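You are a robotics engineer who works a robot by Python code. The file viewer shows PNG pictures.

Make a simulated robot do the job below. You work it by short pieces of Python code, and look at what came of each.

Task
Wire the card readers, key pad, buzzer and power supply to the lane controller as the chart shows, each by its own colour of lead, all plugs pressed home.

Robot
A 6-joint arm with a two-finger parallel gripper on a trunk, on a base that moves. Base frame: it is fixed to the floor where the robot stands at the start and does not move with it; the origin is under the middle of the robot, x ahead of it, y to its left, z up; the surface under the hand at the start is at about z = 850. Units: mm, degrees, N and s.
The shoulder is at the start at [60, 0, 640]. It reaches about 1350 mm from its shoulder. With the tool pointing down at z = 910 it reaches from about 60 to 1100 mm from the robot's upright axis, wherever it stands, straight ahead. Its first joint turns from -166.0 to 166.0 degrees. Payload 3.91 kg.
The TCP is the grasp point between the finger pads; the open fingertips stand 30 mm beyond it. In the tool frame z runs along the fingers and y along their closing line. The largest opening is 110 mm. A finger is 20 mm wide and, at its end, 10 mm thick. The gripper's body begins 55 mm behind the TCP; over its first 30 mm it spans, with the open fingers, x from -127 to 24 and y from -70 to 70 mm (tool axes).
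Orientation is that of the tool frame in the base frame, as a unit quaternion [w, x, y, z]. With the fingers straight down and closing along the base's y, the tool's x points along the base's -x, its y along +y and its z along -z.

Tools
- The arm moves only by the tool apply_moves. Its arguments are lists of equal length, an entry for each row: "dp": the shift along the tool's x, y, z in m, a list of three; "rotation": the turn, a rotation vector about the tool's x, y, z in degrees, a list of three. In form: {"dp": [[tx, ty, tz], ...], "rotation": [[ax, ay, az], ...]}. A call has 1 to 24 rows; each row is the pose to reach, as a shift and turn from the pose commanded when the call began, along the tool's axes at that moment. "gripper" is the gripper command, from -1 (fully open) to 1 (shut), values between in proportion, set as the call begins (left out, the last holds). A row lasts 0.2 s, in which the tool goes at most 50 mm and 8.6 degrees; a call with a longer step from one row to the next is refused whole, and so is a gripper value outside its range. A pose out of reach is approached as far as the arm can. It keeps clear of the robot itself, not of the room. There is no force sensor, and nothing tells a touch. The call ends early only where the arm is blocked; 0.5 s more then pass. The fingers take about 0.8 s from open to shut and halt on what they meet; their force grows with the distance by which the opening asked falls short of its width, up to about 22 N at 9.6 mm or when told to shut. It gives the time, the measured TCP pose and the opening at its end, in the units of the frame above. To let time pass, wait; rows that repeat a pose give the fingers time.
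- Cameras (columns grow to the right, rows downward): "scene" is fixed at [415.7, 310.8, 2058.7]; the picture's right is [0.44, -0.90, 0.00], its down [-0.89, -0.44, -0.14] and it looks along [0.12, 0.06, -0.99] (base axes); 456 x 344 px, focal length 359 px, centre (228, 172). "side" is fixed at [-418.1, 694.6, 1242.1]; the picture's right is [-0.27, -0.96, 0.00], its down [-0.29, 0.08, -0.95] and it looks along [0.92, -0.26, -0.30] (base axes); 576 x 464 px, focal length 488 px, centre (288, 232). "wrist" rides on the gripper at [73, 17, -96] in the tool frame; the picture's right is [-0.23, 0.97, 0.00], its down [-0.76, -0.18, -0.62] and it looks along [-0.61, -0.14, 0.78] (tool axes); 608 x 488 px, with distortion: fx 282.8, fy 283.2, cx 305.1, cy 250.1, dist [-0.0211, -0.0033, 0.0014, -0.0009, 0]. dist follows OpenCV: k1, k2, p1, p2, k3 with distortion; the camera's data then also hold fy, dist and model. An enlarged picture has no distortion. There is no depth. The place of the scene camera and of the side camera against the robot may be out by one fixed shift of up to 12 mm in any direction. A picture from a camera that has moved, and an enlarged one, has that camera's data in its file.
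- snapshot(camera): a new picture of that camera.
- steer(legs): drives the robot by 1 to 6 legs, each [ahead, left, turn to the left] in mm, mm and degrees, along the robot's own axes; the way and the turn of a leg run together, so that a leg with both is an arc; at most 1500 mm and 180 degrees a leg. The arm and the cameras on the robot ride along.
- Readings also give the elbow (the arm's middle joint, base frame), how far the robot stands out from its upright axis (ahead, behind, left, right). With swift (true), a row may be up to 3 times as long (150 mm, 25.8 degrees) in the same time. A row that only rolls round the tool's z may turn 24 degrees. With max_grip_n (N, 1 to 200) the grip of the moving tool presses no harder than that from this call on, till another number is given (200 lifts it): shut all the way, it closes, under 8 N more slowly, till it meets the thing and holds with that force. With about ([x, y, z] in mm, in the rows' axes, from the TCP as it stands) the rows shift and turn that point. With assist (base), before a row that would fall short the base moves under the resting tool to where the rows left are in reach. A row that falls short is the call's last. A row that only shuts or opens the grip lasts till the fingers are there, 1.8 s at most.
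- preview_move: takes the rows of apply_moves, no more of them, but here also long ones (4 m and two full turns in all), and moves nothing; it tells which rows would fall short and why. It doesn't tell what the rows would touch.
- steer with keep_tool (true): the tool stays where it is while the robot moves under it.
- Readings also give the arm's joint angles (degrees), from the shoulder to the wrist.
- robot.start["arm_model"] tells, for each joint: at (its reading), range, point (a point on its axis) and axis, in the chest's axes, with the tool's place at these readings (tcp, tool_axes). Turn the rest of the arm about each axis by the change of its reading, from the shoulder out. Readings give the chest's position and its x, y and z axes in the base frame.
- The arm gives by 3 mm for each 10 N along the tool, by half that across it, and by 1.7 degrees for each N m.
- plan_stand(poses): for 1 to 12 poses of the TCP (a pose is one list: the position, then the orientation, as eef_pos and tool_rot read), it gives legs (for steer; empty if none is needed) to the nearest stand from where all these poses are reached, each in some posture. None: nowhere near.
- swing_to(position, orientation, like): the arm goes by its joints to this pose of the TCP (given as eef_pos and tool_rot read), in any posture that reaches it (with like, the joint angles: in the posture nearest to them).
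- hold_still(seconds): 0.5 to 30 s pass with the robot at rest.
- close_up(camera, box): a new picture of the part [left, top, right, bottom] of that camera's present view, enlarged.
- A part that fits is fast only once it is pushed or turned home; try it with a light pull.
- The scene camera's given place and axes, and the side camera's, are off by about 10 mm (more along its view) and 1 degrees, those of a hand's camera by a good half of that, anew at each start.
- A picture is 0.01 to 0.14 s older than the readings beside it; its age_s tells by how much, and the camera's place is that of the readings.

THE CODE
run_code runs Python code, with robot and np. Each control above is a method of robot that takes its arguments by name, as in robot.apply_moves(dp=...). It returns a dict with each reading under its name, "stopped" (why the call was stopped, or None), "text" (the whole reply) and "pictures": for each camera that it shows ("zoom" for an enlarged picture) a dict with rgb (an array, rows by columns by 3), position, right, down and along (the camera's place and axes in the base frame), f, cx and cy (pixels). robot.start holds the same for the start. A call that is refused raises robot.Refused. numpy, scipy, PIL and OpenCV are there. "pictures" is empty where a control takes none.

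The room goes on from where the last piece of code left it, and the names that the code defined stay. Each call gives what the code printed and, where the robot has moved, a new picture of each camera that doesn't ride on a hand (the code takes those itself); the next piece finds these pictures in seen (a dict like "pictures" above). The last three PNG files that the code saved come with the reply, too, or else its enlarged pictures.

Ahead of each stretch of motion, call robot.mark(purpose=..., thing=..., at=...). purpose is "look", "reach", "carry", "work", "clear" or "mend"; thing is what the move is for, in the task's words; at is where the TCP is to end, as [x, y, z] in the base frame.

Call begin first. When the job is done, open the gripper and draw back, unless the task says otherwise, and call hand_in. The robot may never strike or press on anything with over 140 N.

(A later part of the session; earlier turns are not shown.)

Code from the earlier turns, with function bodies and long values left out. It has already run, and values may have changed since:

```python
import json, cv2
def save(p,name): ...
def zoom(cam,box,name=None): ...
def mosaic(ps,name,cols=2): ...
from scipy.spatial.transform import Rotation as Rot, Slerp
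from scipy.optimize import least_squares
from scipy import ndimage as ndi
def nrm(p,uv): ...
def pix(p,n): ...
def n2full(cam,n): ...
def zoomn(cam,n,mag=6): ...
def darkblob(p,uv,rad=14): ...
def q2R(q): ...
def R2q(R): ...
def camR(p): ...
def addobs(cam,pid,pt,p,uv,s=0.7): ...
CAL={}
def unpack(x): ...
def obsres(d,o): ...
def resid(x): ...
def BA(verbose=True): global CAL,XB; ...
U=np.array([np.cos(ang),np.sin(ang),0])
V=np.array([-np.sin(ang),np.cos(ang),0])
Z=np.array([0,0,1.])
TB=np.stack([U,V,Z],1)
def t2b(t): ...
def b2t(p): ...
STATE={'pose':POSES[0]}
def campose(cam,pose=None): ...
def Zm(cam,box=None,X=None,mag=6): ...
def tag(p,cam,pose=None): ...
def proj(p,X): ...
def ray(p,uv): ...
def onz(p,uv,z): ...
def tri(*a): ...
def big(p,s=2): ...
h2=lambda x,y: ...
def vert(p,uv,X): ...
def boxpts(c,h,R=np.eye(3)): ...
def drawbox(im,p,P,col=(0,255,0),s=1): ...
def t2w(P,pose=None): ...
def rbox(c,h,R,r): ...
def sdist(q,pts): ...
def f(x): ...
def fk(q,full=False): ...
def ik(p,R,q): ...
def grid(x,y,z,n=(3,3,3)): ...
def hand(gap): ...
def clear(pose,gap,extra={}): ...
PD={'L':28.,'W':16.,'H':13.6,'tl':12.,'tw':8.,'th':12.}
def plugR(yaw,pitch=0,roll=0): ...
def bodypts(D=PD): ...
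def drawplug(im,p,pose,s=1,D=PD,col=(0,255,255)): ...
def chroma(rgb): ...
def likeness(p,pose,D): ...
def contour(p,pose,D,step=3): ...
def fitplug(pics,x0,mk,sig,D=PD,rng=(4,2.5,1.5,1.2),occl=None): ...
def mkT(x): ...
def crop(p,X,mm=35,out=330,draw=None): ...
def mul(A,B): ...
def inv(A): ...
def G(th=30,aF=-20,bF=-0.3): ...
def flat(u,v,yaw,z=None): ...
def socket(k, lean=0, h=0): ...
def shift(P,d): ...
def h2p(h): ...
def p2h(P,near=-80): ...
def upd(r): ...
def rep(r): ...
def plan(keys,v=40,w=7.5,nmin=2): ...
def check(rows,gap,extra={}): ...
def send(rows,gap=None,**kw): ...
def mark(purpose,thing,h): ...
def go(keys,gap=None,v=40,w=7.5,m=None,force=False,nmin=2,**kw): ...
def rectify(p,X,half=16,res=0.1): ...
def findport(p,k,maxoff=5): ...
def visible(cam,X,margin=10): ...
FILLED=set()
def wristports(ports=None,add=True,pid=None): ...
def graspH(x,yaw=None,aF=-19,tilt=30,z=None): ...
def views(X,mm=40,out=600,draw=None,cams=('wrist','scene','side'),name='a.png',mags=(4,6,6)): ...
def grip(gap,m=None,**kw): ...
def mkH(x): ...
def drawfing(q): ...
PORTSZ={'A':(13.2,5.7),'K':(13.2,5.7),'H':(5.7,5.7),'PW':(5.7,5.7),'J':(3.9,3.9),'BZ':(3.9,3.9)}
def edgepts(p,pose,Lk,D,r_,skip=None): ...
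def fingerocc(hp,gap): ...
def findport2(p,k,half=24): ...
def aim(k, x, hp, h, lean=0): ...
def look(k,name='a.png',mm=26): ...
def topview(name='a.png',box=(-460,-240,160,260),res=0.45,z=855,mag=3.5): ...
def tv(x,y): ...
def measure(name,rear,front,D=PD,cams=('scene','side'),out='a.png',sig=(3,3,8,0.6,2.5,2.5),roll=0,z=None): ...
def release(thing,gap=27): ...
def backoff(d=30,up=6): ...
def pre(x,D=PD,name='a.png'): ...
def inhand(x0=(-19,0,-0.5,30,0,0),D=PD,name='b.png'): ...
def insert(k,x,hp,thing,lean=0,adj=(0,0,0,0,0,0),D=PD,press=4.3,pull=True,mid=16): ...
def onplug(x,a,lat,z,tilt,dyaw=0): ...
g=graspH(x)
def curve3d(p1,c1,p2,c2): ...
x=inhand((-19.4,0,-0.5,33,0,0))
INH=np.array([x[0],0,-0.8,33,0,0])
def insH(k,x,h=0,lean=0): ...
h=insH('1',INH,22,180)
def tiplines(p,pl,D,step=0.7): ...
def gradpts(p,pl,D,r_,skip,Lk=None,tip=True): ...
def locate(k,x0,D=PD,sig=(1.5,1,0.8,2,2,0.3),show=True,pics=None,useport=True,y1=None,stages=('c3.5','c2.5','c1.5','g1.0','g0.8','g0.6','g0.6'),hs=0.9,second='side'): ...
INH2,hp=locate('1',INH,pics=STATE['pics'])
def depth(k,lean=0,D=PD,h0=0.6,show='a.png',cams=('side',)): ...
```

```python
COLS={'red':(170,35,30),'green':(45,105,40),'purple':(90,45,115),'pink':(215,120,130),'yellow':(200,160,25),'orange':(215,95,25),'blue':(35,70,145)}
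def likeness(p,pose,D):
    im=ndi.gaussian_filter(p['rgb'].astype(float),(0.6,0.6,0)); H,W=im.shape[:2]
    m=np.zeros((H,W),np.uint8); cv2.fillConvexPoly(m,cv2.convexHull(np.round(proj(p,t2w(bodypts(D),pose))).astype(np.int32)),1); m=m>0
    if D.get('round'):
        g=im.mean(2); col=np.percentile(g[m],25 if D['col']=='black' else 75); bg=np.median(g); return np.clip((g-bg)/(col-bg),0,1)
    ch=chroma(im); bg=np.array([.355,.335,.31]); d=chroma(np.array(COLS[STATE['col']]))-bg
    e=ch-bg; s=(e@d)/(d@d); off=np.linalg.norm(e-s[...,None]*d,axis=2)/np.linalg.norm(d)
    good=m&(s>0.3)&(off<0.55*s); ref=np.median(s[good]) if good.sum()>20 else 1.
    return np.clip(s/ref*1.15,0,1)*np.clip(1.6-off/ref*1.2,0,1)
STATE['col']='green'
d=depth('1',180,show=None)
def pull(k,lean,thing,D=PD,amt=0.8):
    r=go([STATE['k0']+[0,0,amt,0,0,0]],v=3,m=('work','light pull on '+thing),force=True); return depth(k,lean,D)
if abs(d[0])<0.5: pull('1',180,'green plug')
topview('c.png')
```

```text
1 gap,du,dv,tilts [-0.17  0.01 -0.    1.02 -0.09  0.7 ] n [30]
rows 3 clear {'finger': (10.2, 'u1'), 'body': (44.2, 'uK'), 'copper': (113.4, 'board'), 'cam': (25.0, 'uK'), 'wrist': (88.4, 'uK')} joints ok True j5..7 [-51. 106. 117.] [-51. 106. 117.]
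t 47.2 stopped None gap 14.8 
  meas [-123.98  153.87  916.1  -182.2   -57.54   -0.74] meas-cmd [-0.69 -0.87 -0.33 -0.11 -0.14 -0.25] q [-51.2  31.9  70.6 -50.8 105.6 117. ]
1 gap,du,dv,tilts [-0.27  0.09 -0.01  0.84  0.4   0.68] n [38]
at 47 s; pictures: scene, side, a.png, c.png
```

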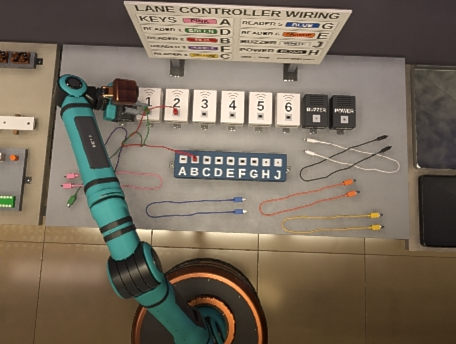

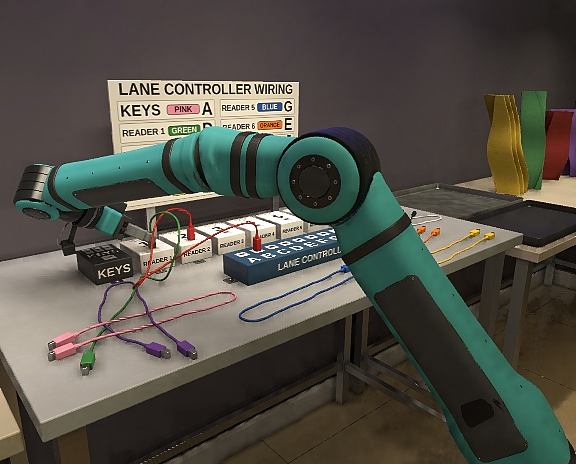

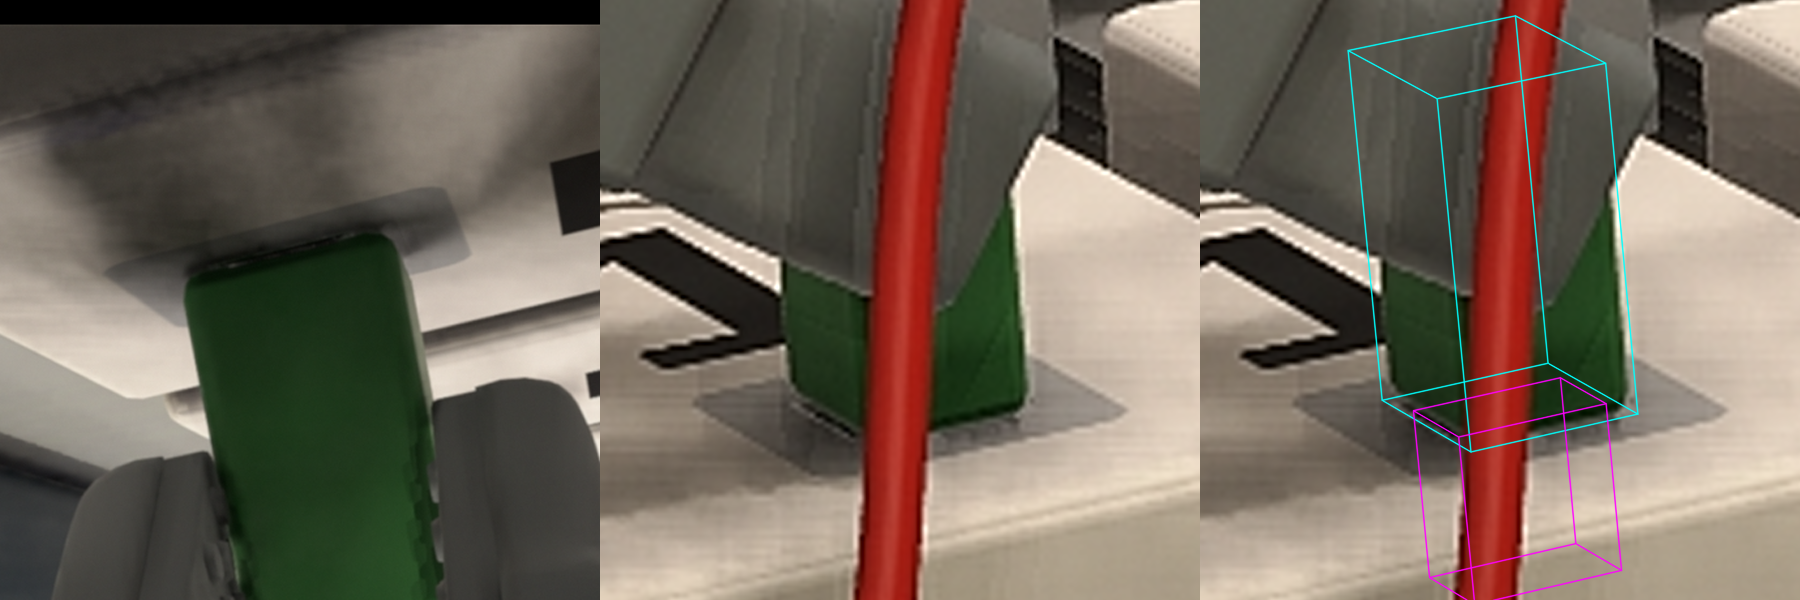

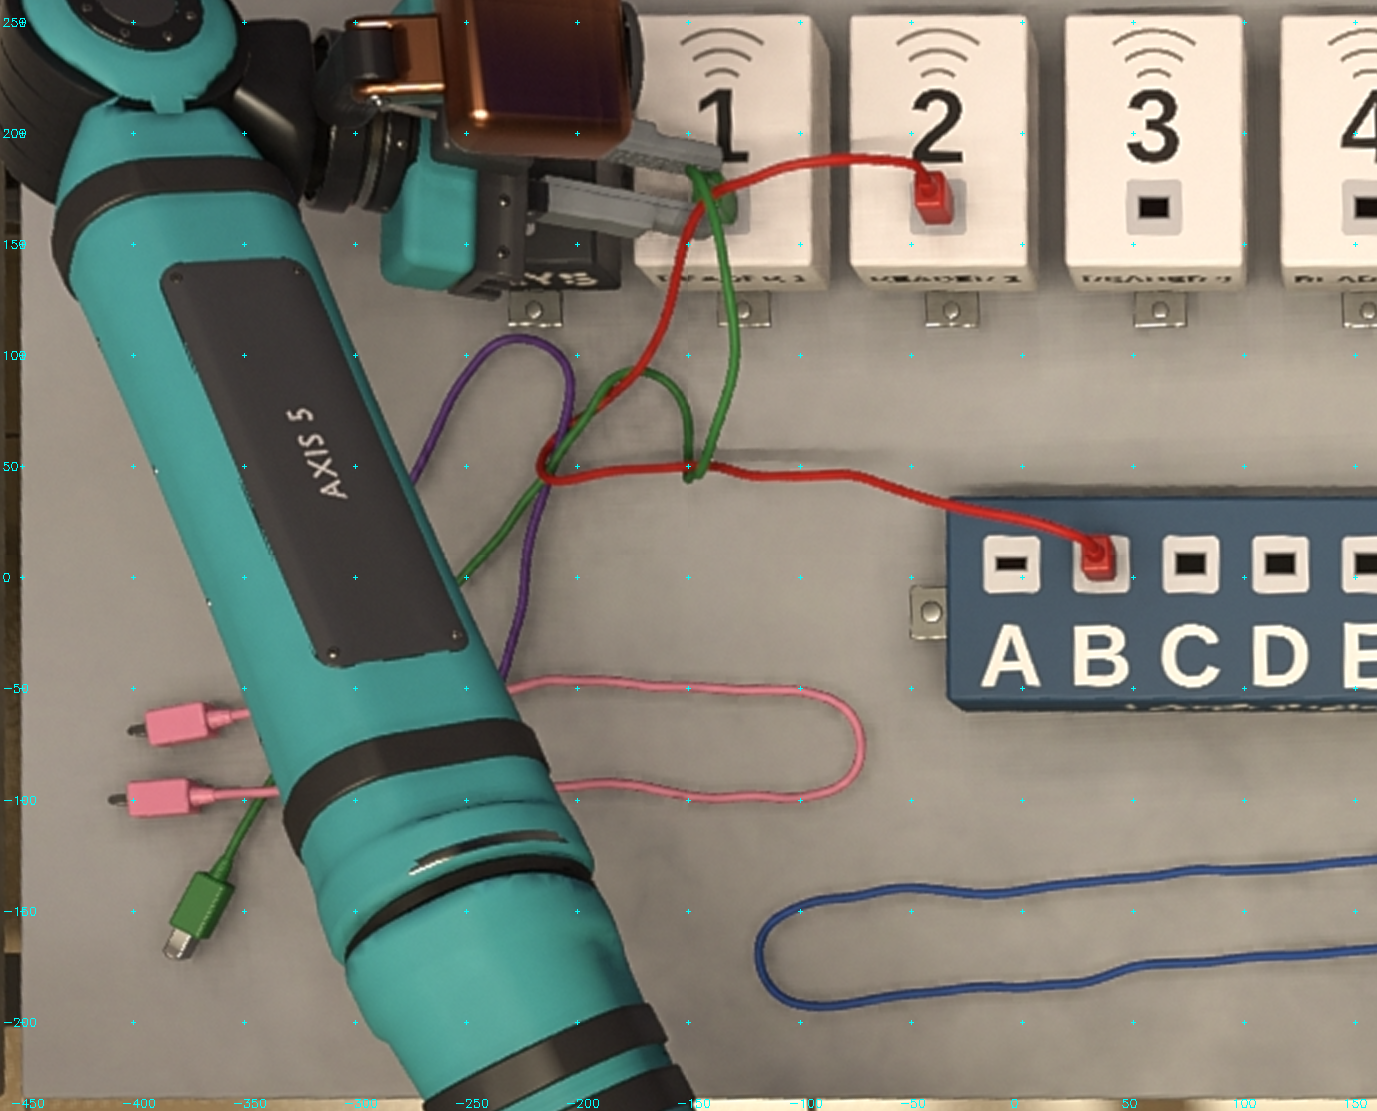

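```python
FILLED.add('1'); STATE['col']='purple'
x=measure('P2',(-245,-188),(-244.5,-215),cams=('side',),out='b.png',sig=(2,2,4,0.3,1,1))
g=graspH(x,z=856.5)
release('green plug in reader 1',24)
b=backoff(35)
r=go([b,[-215,120,985,-172,-40],[-260,-60,985,-130,5],g+[0,0,50,0,0,0],g+[0,0,22,0,0,0]],gap=22,v=[25,40,42,40,20],m=('reach','purple plug'))
STATE['pose']=STATE['cmd']
x=measure('P2',onplug(x,-27,0,0,0)[:2],x[:2],cams=('wrist','side'),out='b.png')
x1=measure('P1',(-281.5,-165),(-274.5,-191),cams=('wrist','side'),out='c.png')
def foot(g,gap,X,mm=45):
    ps,qs=views(X,mm=mm,name=None,mags=(3,6,6))
    for q in qs:
        for sg in (1,-1): drawbox(q['rgb'],q,t2w(boxpts(np.array([0,sg*(gap/2+5),25]),np.array([10,5,5])),h2p(g)),(255,255,0))
    mosaic(qs,'a.png',3)
g=graspH(x,z=856.5); foot(g,22,t2b(g[:3]))
```

```text
P2 [-243.52 -217.11  -87.18  855.44    0.67   -0.35] [50] 0.29
t 47.9 stopped None gap 24.2 
  meas [-123.52  155.03  916.17 -182.22  -57.24   -0.71] meas-cmd [-0.23  0.29 -0.27 -0.12  0.16 -0.22] q [-51.1  31.7  70.6 -50.5 105.6 116.9]
rows 22 clear {'finger': (23.0, 'u1'), 'body': (56.9, 'uK'), 'copper': (32.2, 'table'), 'cam': (41.3, 'uK'), 'wrist': (104.6, 'uK')} joints ok True j5..7 [-51.  86.  26.] [ 14. 109. 116.]
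t 52.8 stopped None gap 22.1 
  meas [-243.98 -198.31  877.58  -87.2    30.22    0.15] meas-cmd [ 0.48 -0.18 -0.92 -0.02  0.22  0.15] q [-54.9   7.3 102.2  13.3  97.5  26.1]
P2 [-244.41 -218.5   -89.19  856.1    -0.64   -5.14] [62, 50] 0.17
P1 [-275.57 -192.33  -70.89  856.16    0.19   -2.77] [24, 53] 0.16
at 53 s; pictures: scene, side, b.png, c.png, a.png
```

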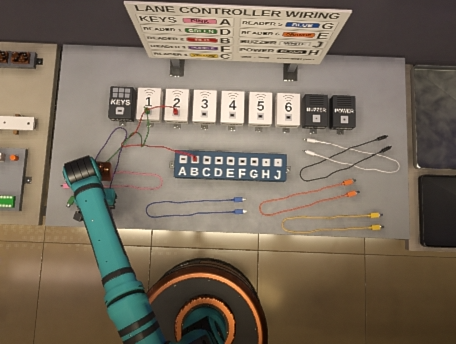

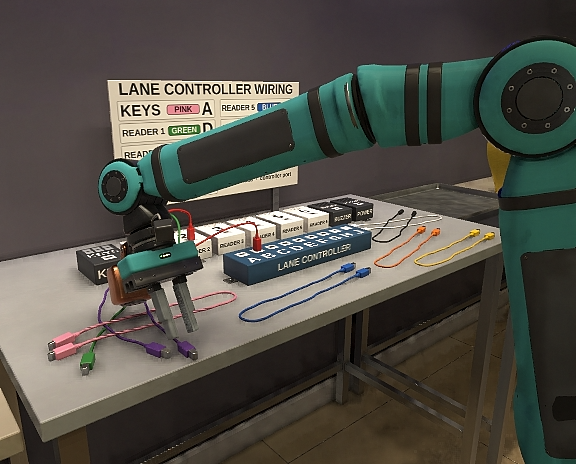

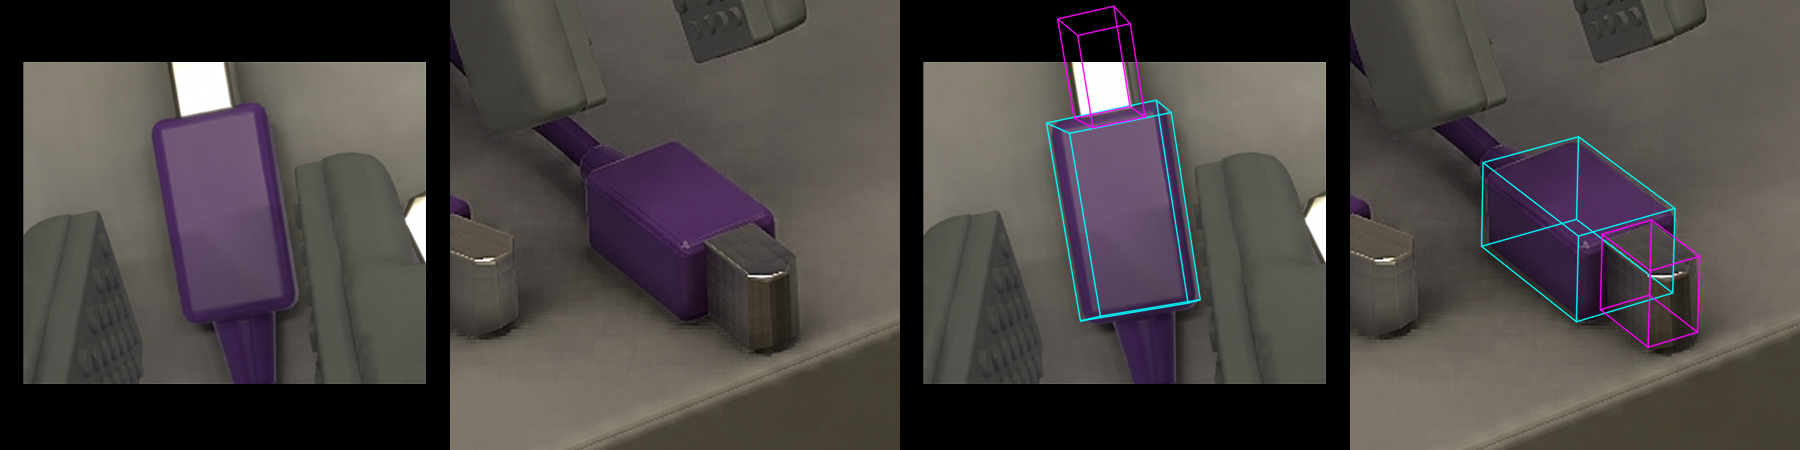

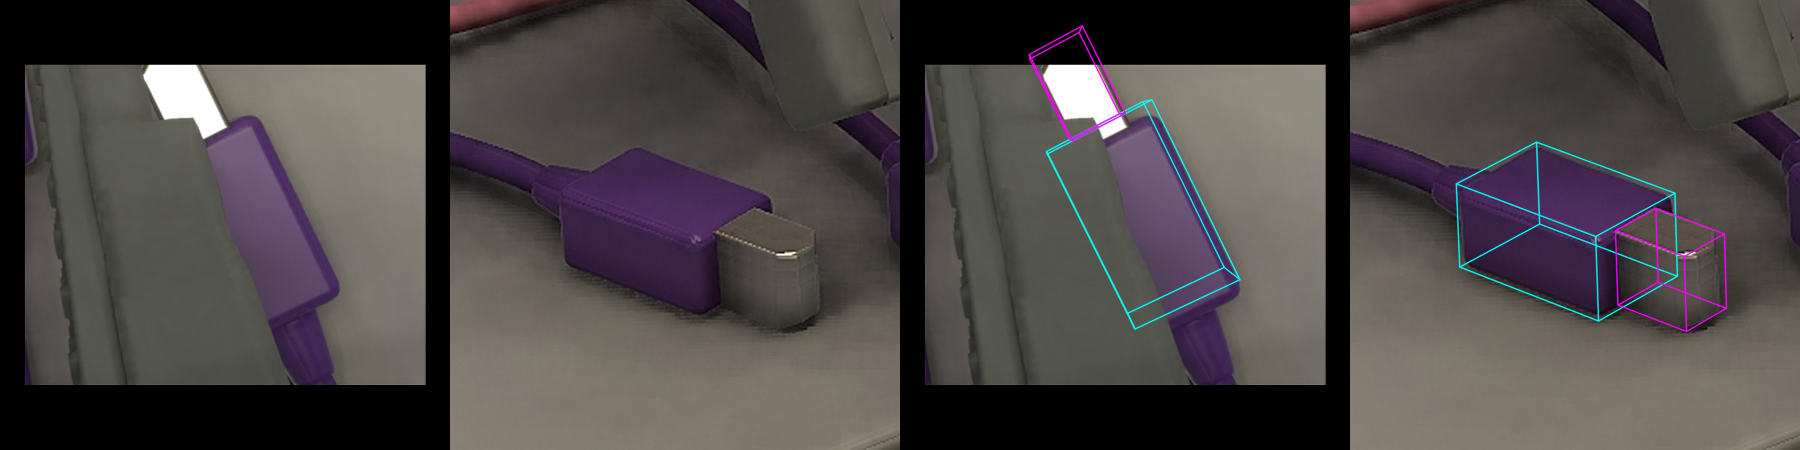

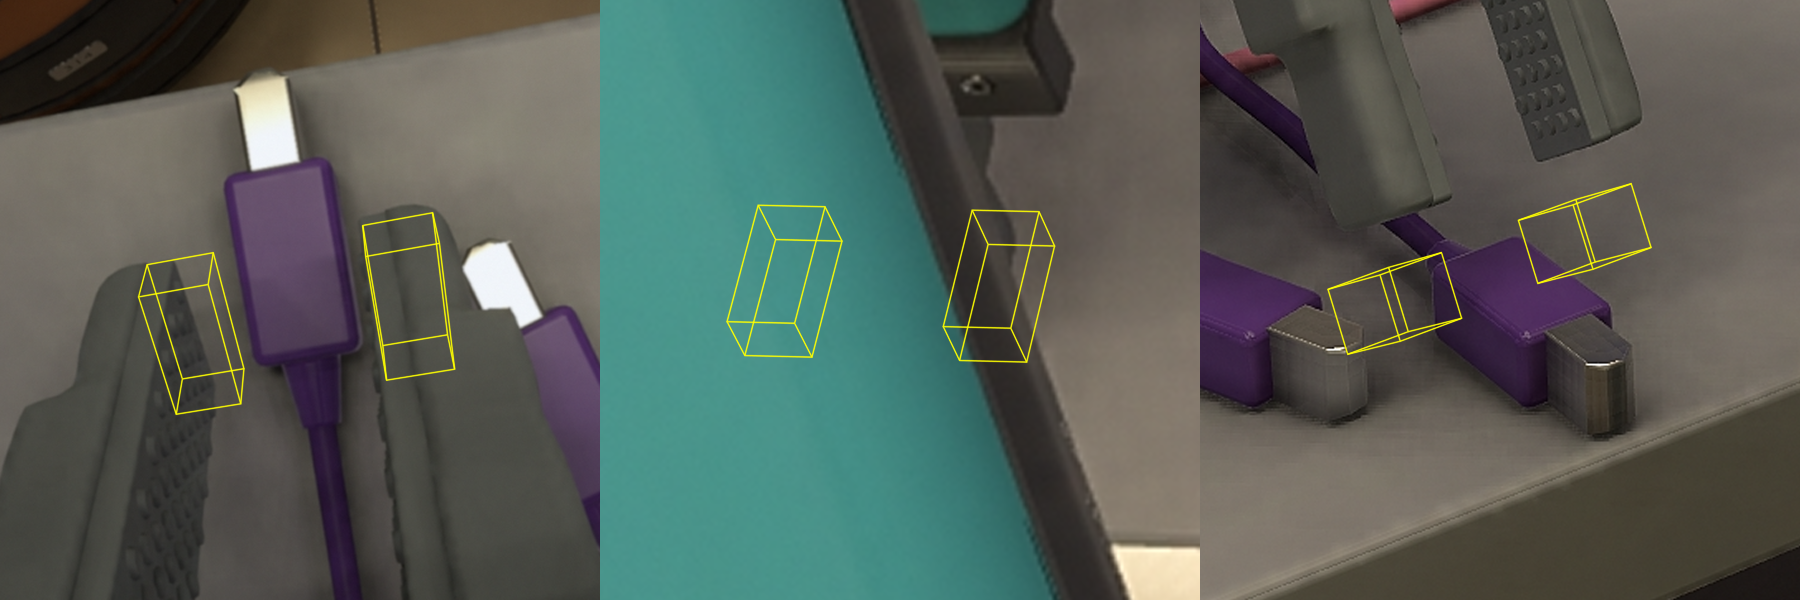

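```python
g=graspH(x,z=856.3)+[0.6,0,0,0,0,0]
r=go([g],gap=22,v=12,m=('reach','purple plug'))
r=grip(0)
x=inhand((-19,0,-0.5,30,0,0)); INH=np.array([x[0],0,-0.8,30,0,0])
h=insH('3',INH,22,0)
r=go([g+[0,0,45,0,-3,0],[-190,-160,985,-55,8],[-50,-30,1030,-15,-22],[48,125,1010,0,-52],h+[0,0,18,0,1,0],h],v=[25,38,38,35,25,12],m=('carry','purple plug to reader 3'))
save(Zm('side',X=t2b([-150,20,900]),mag=2.0),'c.png')
INH2,hp=locate('3',INH)
```

```text
rows 3 clear {'finger': (2.3, 'table'), 'body': (68.9, 'table'), 'copper': (10.0, 'table'), 'cam': (158.7, 'table'), 'wrist': (140.5, 'table')} joints ok True j5..7 [14. 95. 26.] [14. 97. 27.]
t 53.7 stopped None gap 22.1 
  meas [-244.59 -200.86  857.49  -89.34   29.87    0.32] meas-cmd [-0.51 -1.36  1.19 -0.15 -0.13  0.32] q [-54.8   7.4 104.2  13.9  94.7  27.3]
t 54.3 stopped None gap 14.9 
  meas [-244.16 -200.67  857.31  -89.33   29.98    0.29] meas-cmd [-0.08 -1.17  1.01 -0.14 -0.02  0.29] q [-54.7   7.4 104.2  13.9  94.8  27.3]
inhand [-18.21   0.08  -0.59  29.85  -0.63  -0.14] [51] 0.35
rows 25 clear {'finger': (15.9, 'table'), 'body': (61.8, 'u4'), 'copper': (25.1, 'table'), 'cam': (29.0, 'u5'), 'wrist': (83.0, 'board')} joints ok True j5..7 [  -1.   80. -111.] [58. 98. 28.]
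t 59.7 stopped None gap 14.9 
  meas [ 60.83 155.24 940.76   0.27 -59.7    0.34] meas-cmd [-0.39  0.24  1.34  0.27  0.13  0.34] q [ -11.7   23.4   82.1   57.6   92.6 -110.2]
t 60.5 stopped None gap 14.9 
  meas [ 61.16 155.31 935.91  -0.06 -59.8    0.07] meas-cmd [-0.06  0.31  1.8  -0.06  0.2   0.07] q [ -11.7   23.5   82.5   57.5   92.4 -110.5]
port in wrist [-0.42 -0.09 12.9   8.9 ]
n [53, 68] inhand [-18.23  -0.25  -0.77  28.7   -0.28  -1.22] true-cmd [-1.71  0.49 -0.59 -0.35  0.06 -0.36]
tip-socket [-1.   -0.01  8.42] axis lean uv deg [ 1.36 -0.46] b dir 1.18
at 60 s; pictures: scene, side, b.png, c.png, a.png
```

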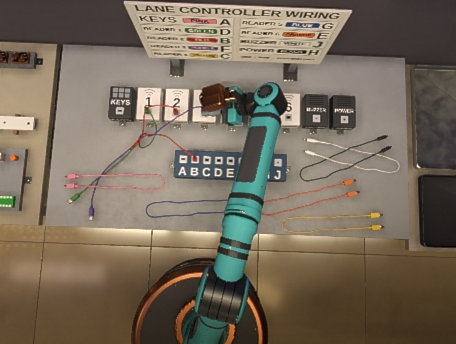

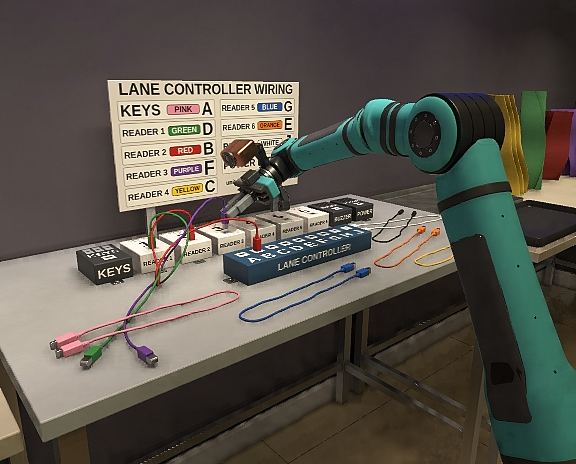

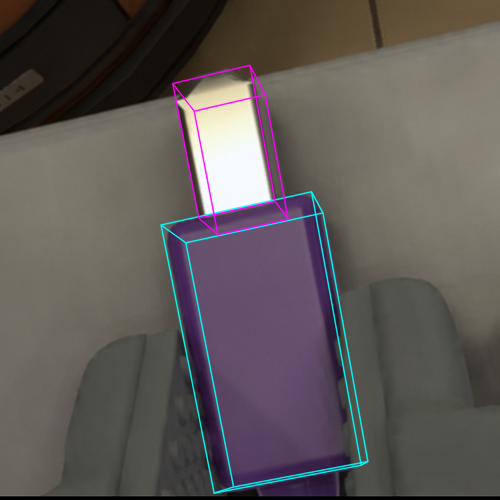

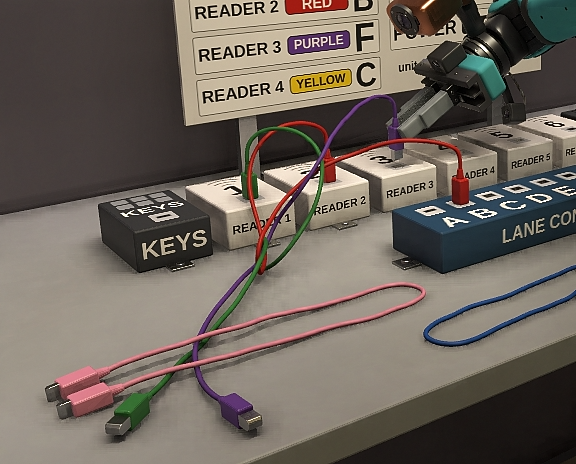

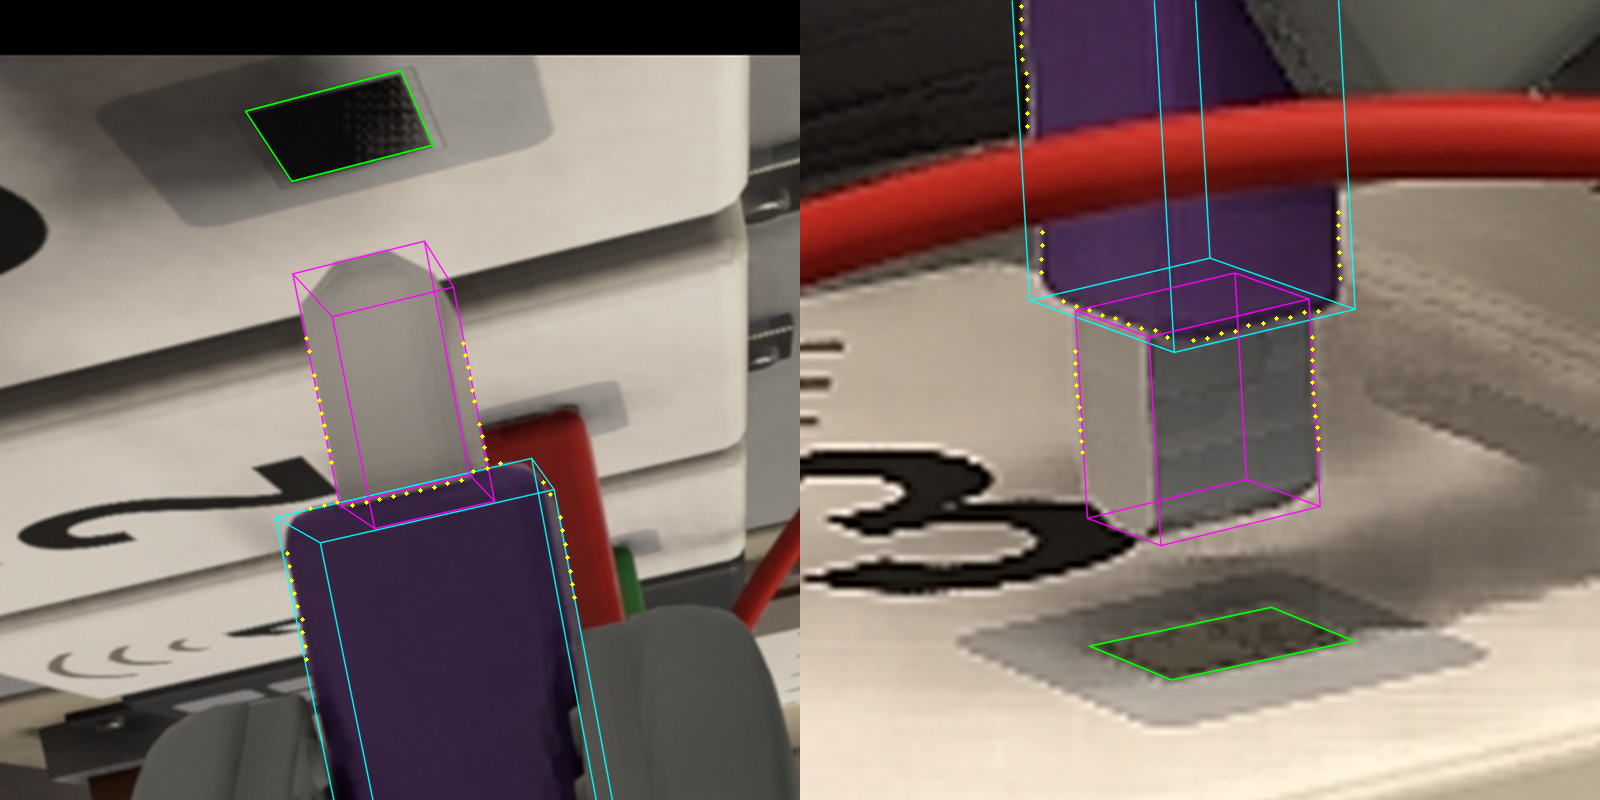

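```python
def insert(k,x,hp,thing,lean=0,D=PD,press=4.5,dtilt=None,adj=(0,0),dyaw=0,dopull=True,v=5):
    pl=mul(hp,mkH(x)); tip=t2w([D['tl'],0,0],pl); off=TB.T@(tip-CAL['P'][k]); c=p2h(STATE['cmd'],lean if lean<90 else lean-360)
    b=TB@np.array([np.cos(np.radians(lean)),np.sin(np.radians(lean)),0])
    if dtilt is None: dtilt=-np.degrees(pl[1][:,0]@b)
    tl=hp[1].T@(tip-hp[0]); c2=c+[0,0,0,dyaw,dtilt,0]
    moved=TB.T@(t2w(tl,h2p(c2))-t2w(tl,h2p(c)))
    k0=c2.copy(); k0[:3]+=-moved-off+[adj[0],adj[1],-D['tl']]; STATE['k0']=k0
    dz=lambda d:k0+[0,0,d,0,0,0]
    print('dtilt',round(dtilt,2),'k0',np.round(k0,2))
    r=go([dz(D['tl']+min(3,off[2]-2)),dz(3),dz(-press)],v=[v,v,3],m=('work',thing),force=True)
    d=depth(k,lean,D,show='b.png')
    if dopull and abs(d[0])<0.5: d=pull(k,lean,thing.split(' into')[0],D)
    return d
d=insert('3',INH2,hp,'purple plug into reader 3',dtilt=-0.3)
topview('c.png')
```

```text
dtilt -0.3 k0 [ 62.39 155.01 912.7    0.   -60.3    0.  ]
rows 8 clear {'finger': (5.5, 'u3'), 'body': (35.5, 'u4'), 'copper': (127.1, 'board'), 'cam': (2.2, 'u5'), 'wrist': (61.2, 'u5')} joints ok True j5..7 [  58.   92. -113.] [  58.   93. -111.]
t 62.3 stopped None gap 14.9 
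  meas [ 61.87 154.09 913.01   0.32 -60.9    0.83] meas-cmd [-0.52 -0.92  4.81  0.32 -0.6   0.83] q [ -11.4   24.1   84.5   58.5   91.4 -113. ]
3 gap,du,dv,tilts [-0.82  0.24 -0.02  1.38 -1.09 -0.08] n [54]
at 62 s; pictures: scene, side, b.png, c.png
```

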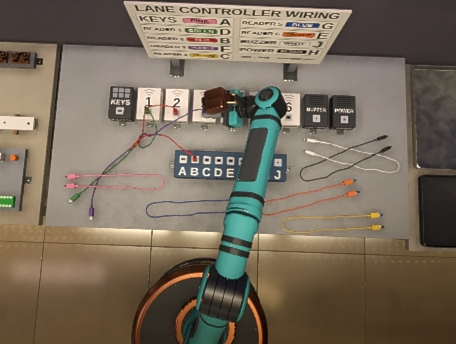

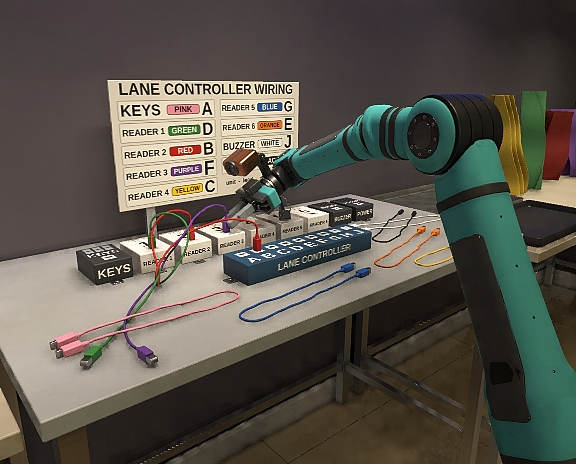

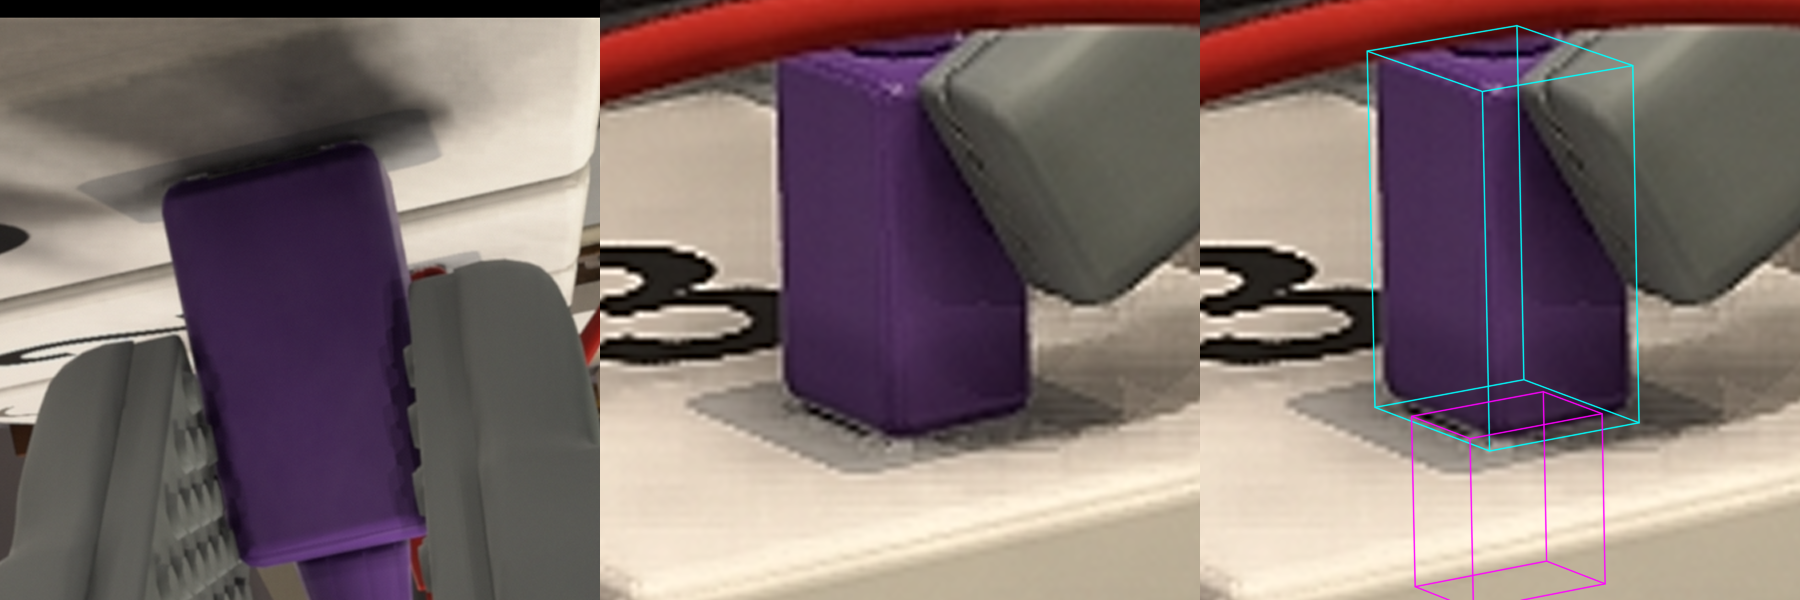

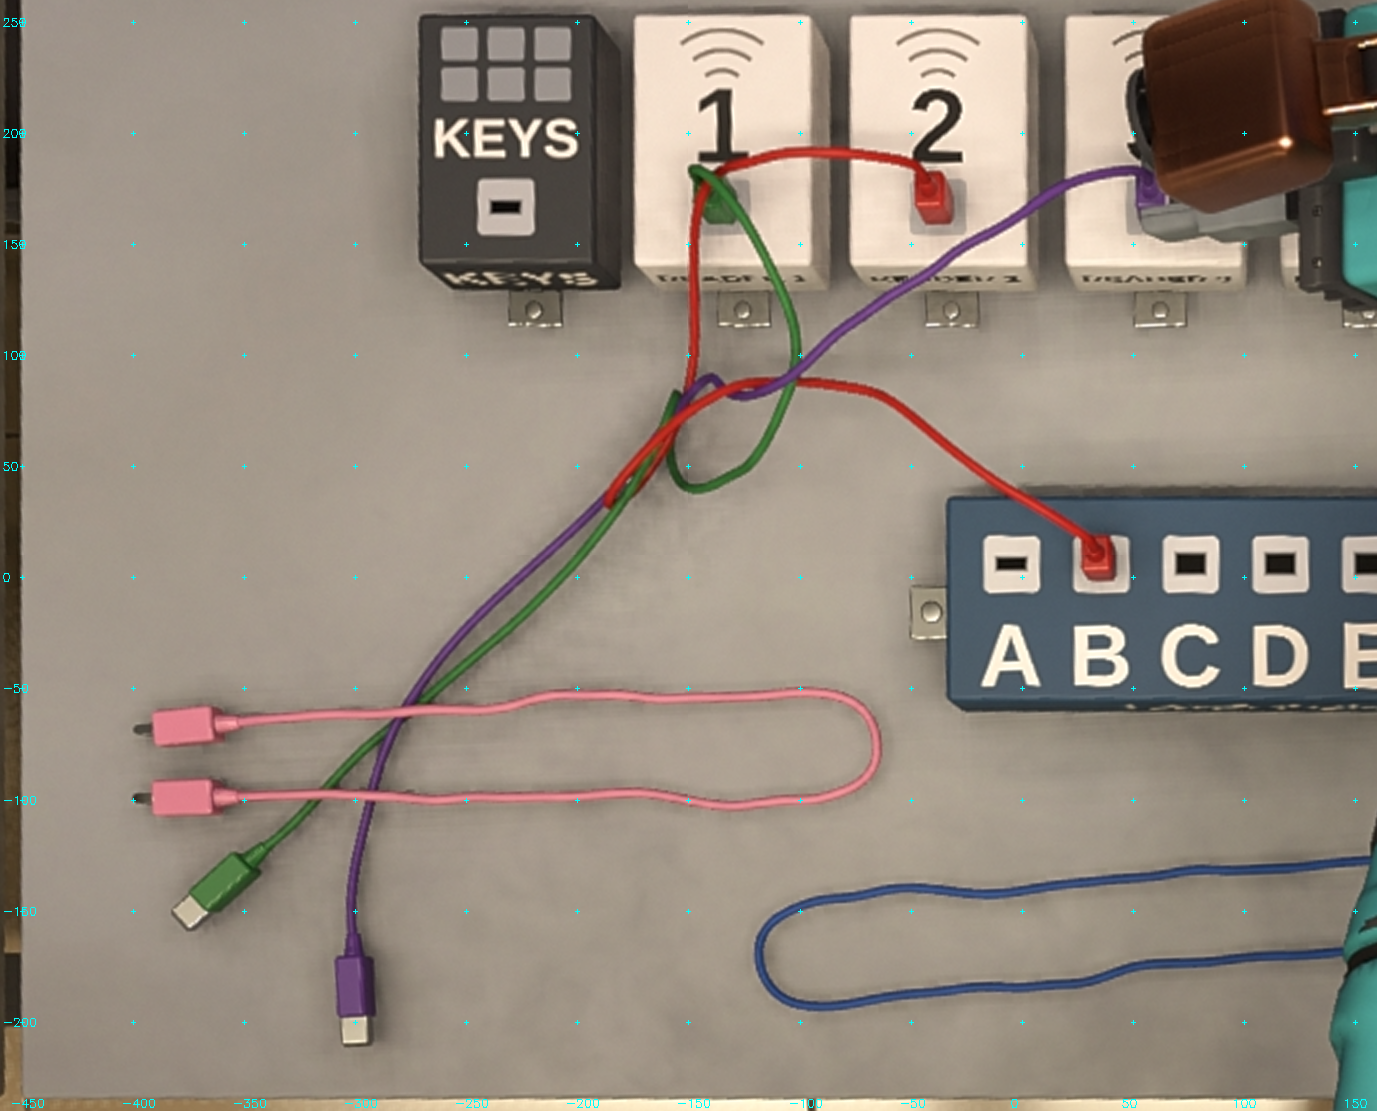

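```python
d=pull('3',0,'purple plug'); FILLED.add('3')
STATE['col']='pink'; PK={**PD,'tw':4.5,'tl':12.}
x1=measure('K1',tv(214,725),tv(153,728),D=PK,out='b.png'); x2=measure('K2',tv(214,797),tv(153,798),D=PK,out='c.png')
```

```text
rows 3 clear {'finger': (7.0, 'u3'), 'body': (36.9, 'u4'), 'copper': (127.1, 'board'), 'cam': (3.6, 'u5'), 'wrist': (62.6, 'u5')} joints ok True j5..7 [  58.   92. -113.] [  58.   92. -112.]
t 63.0 stopped None gap 14.9 
  meas [ 61.8  154.14 912.98   0.19 -60.61   0.49] meas-cmd [-0.59 -0.87 -0.52  0.19 -0.31  0.49] q [ -11.5   24.1   84.3   58.2   91.5 -112.7]
3 gap,du,dv,tilts [-0.49  0.03 -0.    0.96  0.    0.07] n [55]
K1 [-387.1   -68.23 -174.77  855.66    3.97    5.92] [48, 36] 0.08
K2 [-389.31  -99.47 -177.61  854.55    3.63    6.77] [56, 24] 0.18
at 63 s; pictures: scene, side, a.png, b.png, c.png
```

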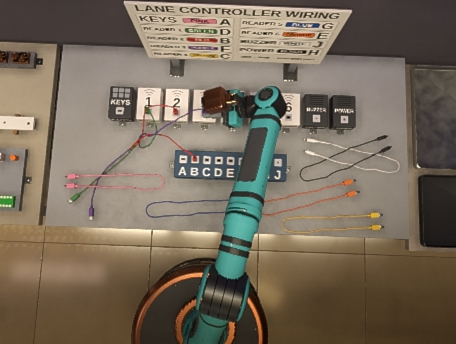

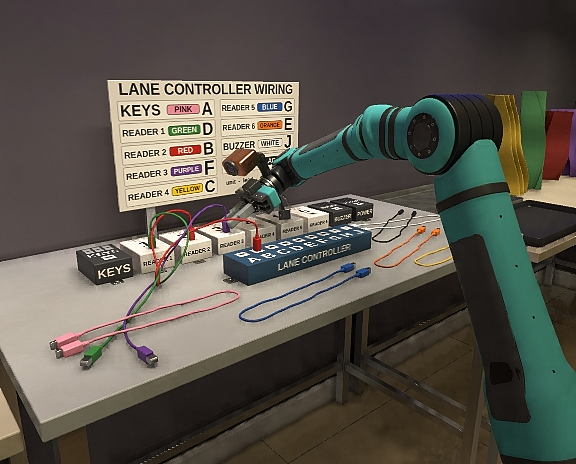

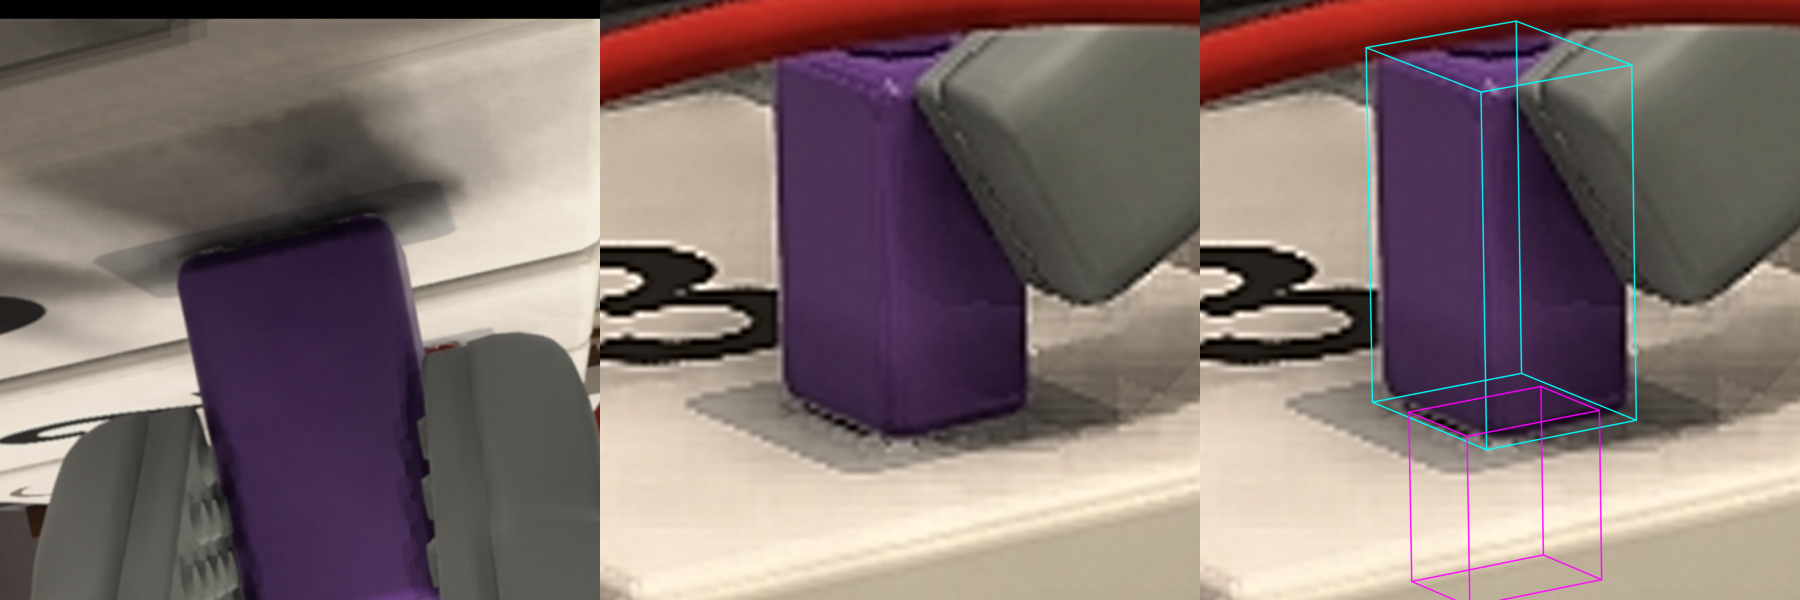

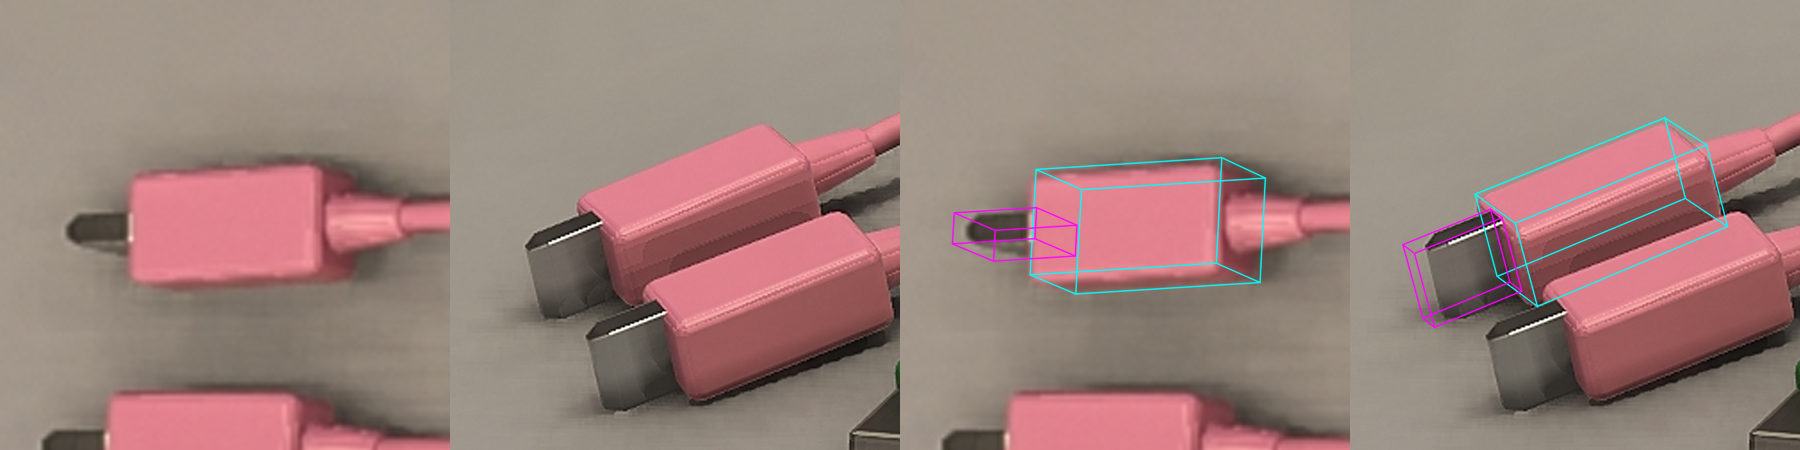

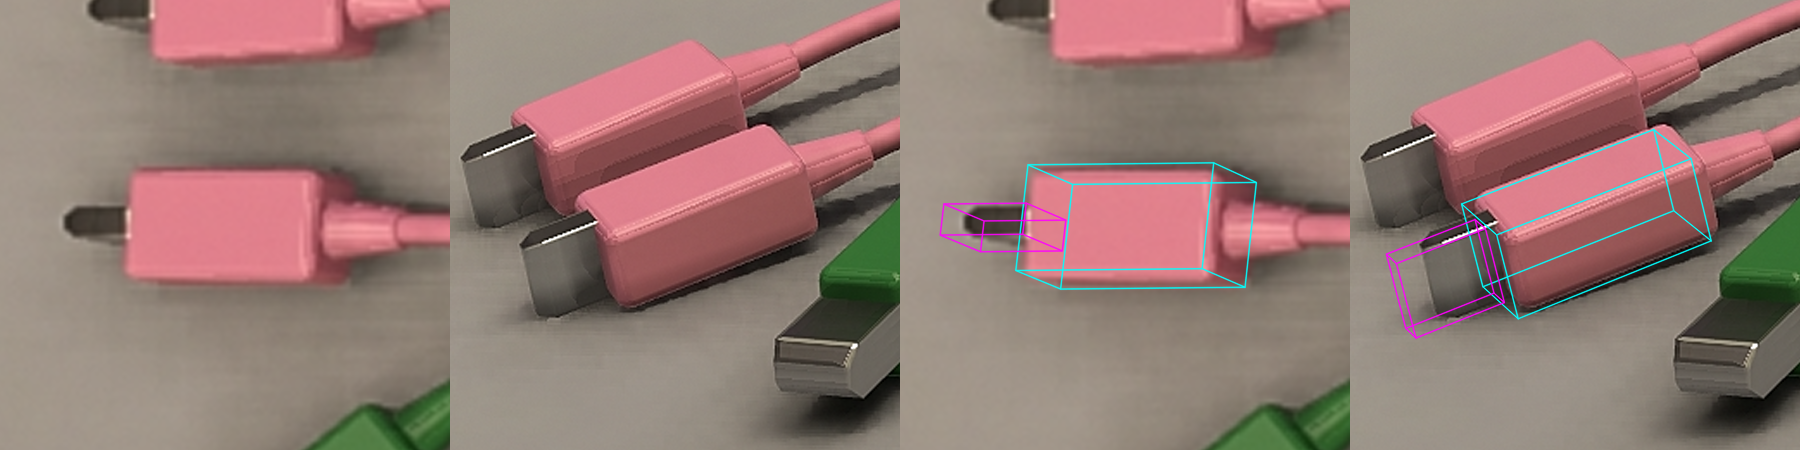

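```python
PK.update(tl=10.2,tw=4.2)
def send(rows,gap=None,**kw):
    n=len(rows); cuts=[0]+list(range(n%24 or 24,n+1,24))
    for i,j in zip(cuts,cuts[1:]):
        ch=rows[i:j]; p,R=STATE['cmd']
        a=dict(dp=[(R.T@(P[0]-p)/1000).tolist() for P in ch],rotation=[np.degrees(Rot.from_matrix(R.T@P[1]).as_rotvec()).tolist() for P in ch],**kw)
        if gap is not None: a['gripper']=float(np.clip(1-gap/55,-1,1))
        r=robot.apply_moves(**a); STATE['cmd']=ch[-1]; upd(r); rep(r)
        if r['stopped']: print(r['text']); break
    STATE['meas']=STATE['pose']; STATE['pose']=STATE['cmd']
    return r
x=np.array([-387.1,-68.2,-176.5,856,4,0]); g=graspH(x,tilt=28,z=857)
release('purple plug in reader 3',22)
b=backoff(30)
r=go([b,[95,130,1010,-8,-50]],v=[25,35],w=8,m=('clear','purple plug in reader 3'))
r=go([[-60,-40,1050,-70,-15],[-290,-75,985,-160,20],g+[0,0,50,0,0,0],g+[0,0,20,0,0,0]],gap=22,v=[45,45,40,22],w=8.2,m=('reach','pink plug'))
x=measure('K1',onplug(x,-27,0,0,0)[:2],x[:2],D=PK,cams=('wrist','side'),out='b.png')
g=graspH(x,tilt=28,z=857); foot(g,22,t2b(g[:3]))
```

```text
t 63.8 stopped None gap 21.9 
  meas [ 62.17 153.67 912.6   -0.02 -60.44   0.33] meas-cmd [-0.21 -1.34 -0.9  -0.02 -0.14  0.33] q [ -11.4   24.    84.4   58.    91.4 -112.6]
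rows 5 clear {'finger': (16.5, 'u3'), 'body': (46.5, 'u4'), 'copper': (127.1, 'board'), 'cam': (13.2, 'u5'), 'wrist': (72.2, 'u5')} joints ok True j5..7 [  50.   90. -112.] [  58.   95. -100.]
t 65.3 stopped None gap 21.9 
  meas [  94.53  129.21 1008.56   -7.9   -49.85    0.23] meas-cmd [-0.47 -0.79 -1.44  0.1   0.15  0.23] q [ -10.2   17.5   80.1   49.5   89.8 -100.2]
rows 26 clear {'finger': (23.3, 'table'), 'body': (91.8, 'table'), 'copper': (35.7, 'table'), 'cam': (152.2, 'ctrl'), 'wrist': (159.2, 'board')} joints ok True j5..7 [ -2.  61. -97.] [ 48.  92. 107.]
t 66.5 stopped None gap 21.9 
  meas [  68.87   91.49 1021.44  -18.81  -43.22   -0.15] meas-cmd [ 0.16  1.78 -1.07 -0.21  0.05 -0.15] q [-13.    9.9  86.9  43.5  80.  -89.7]
t 71.8 stopped None gap 21.9 
  meas [-370.53  -67.77  876.09 -176.33   27.92   -0.03] meas-cmd [-2.39 -0.73 -0.91  0.17 -0.08 -0.03] q [-54.7   9.2  99.3  28.5  61.1 104.8]
K1 [-387.05  -68.29 -175.41  855.17    3.58   -7.76] [61, 37] 0.16
at 72 s; pictures: scene, side, b.png, a.png
```

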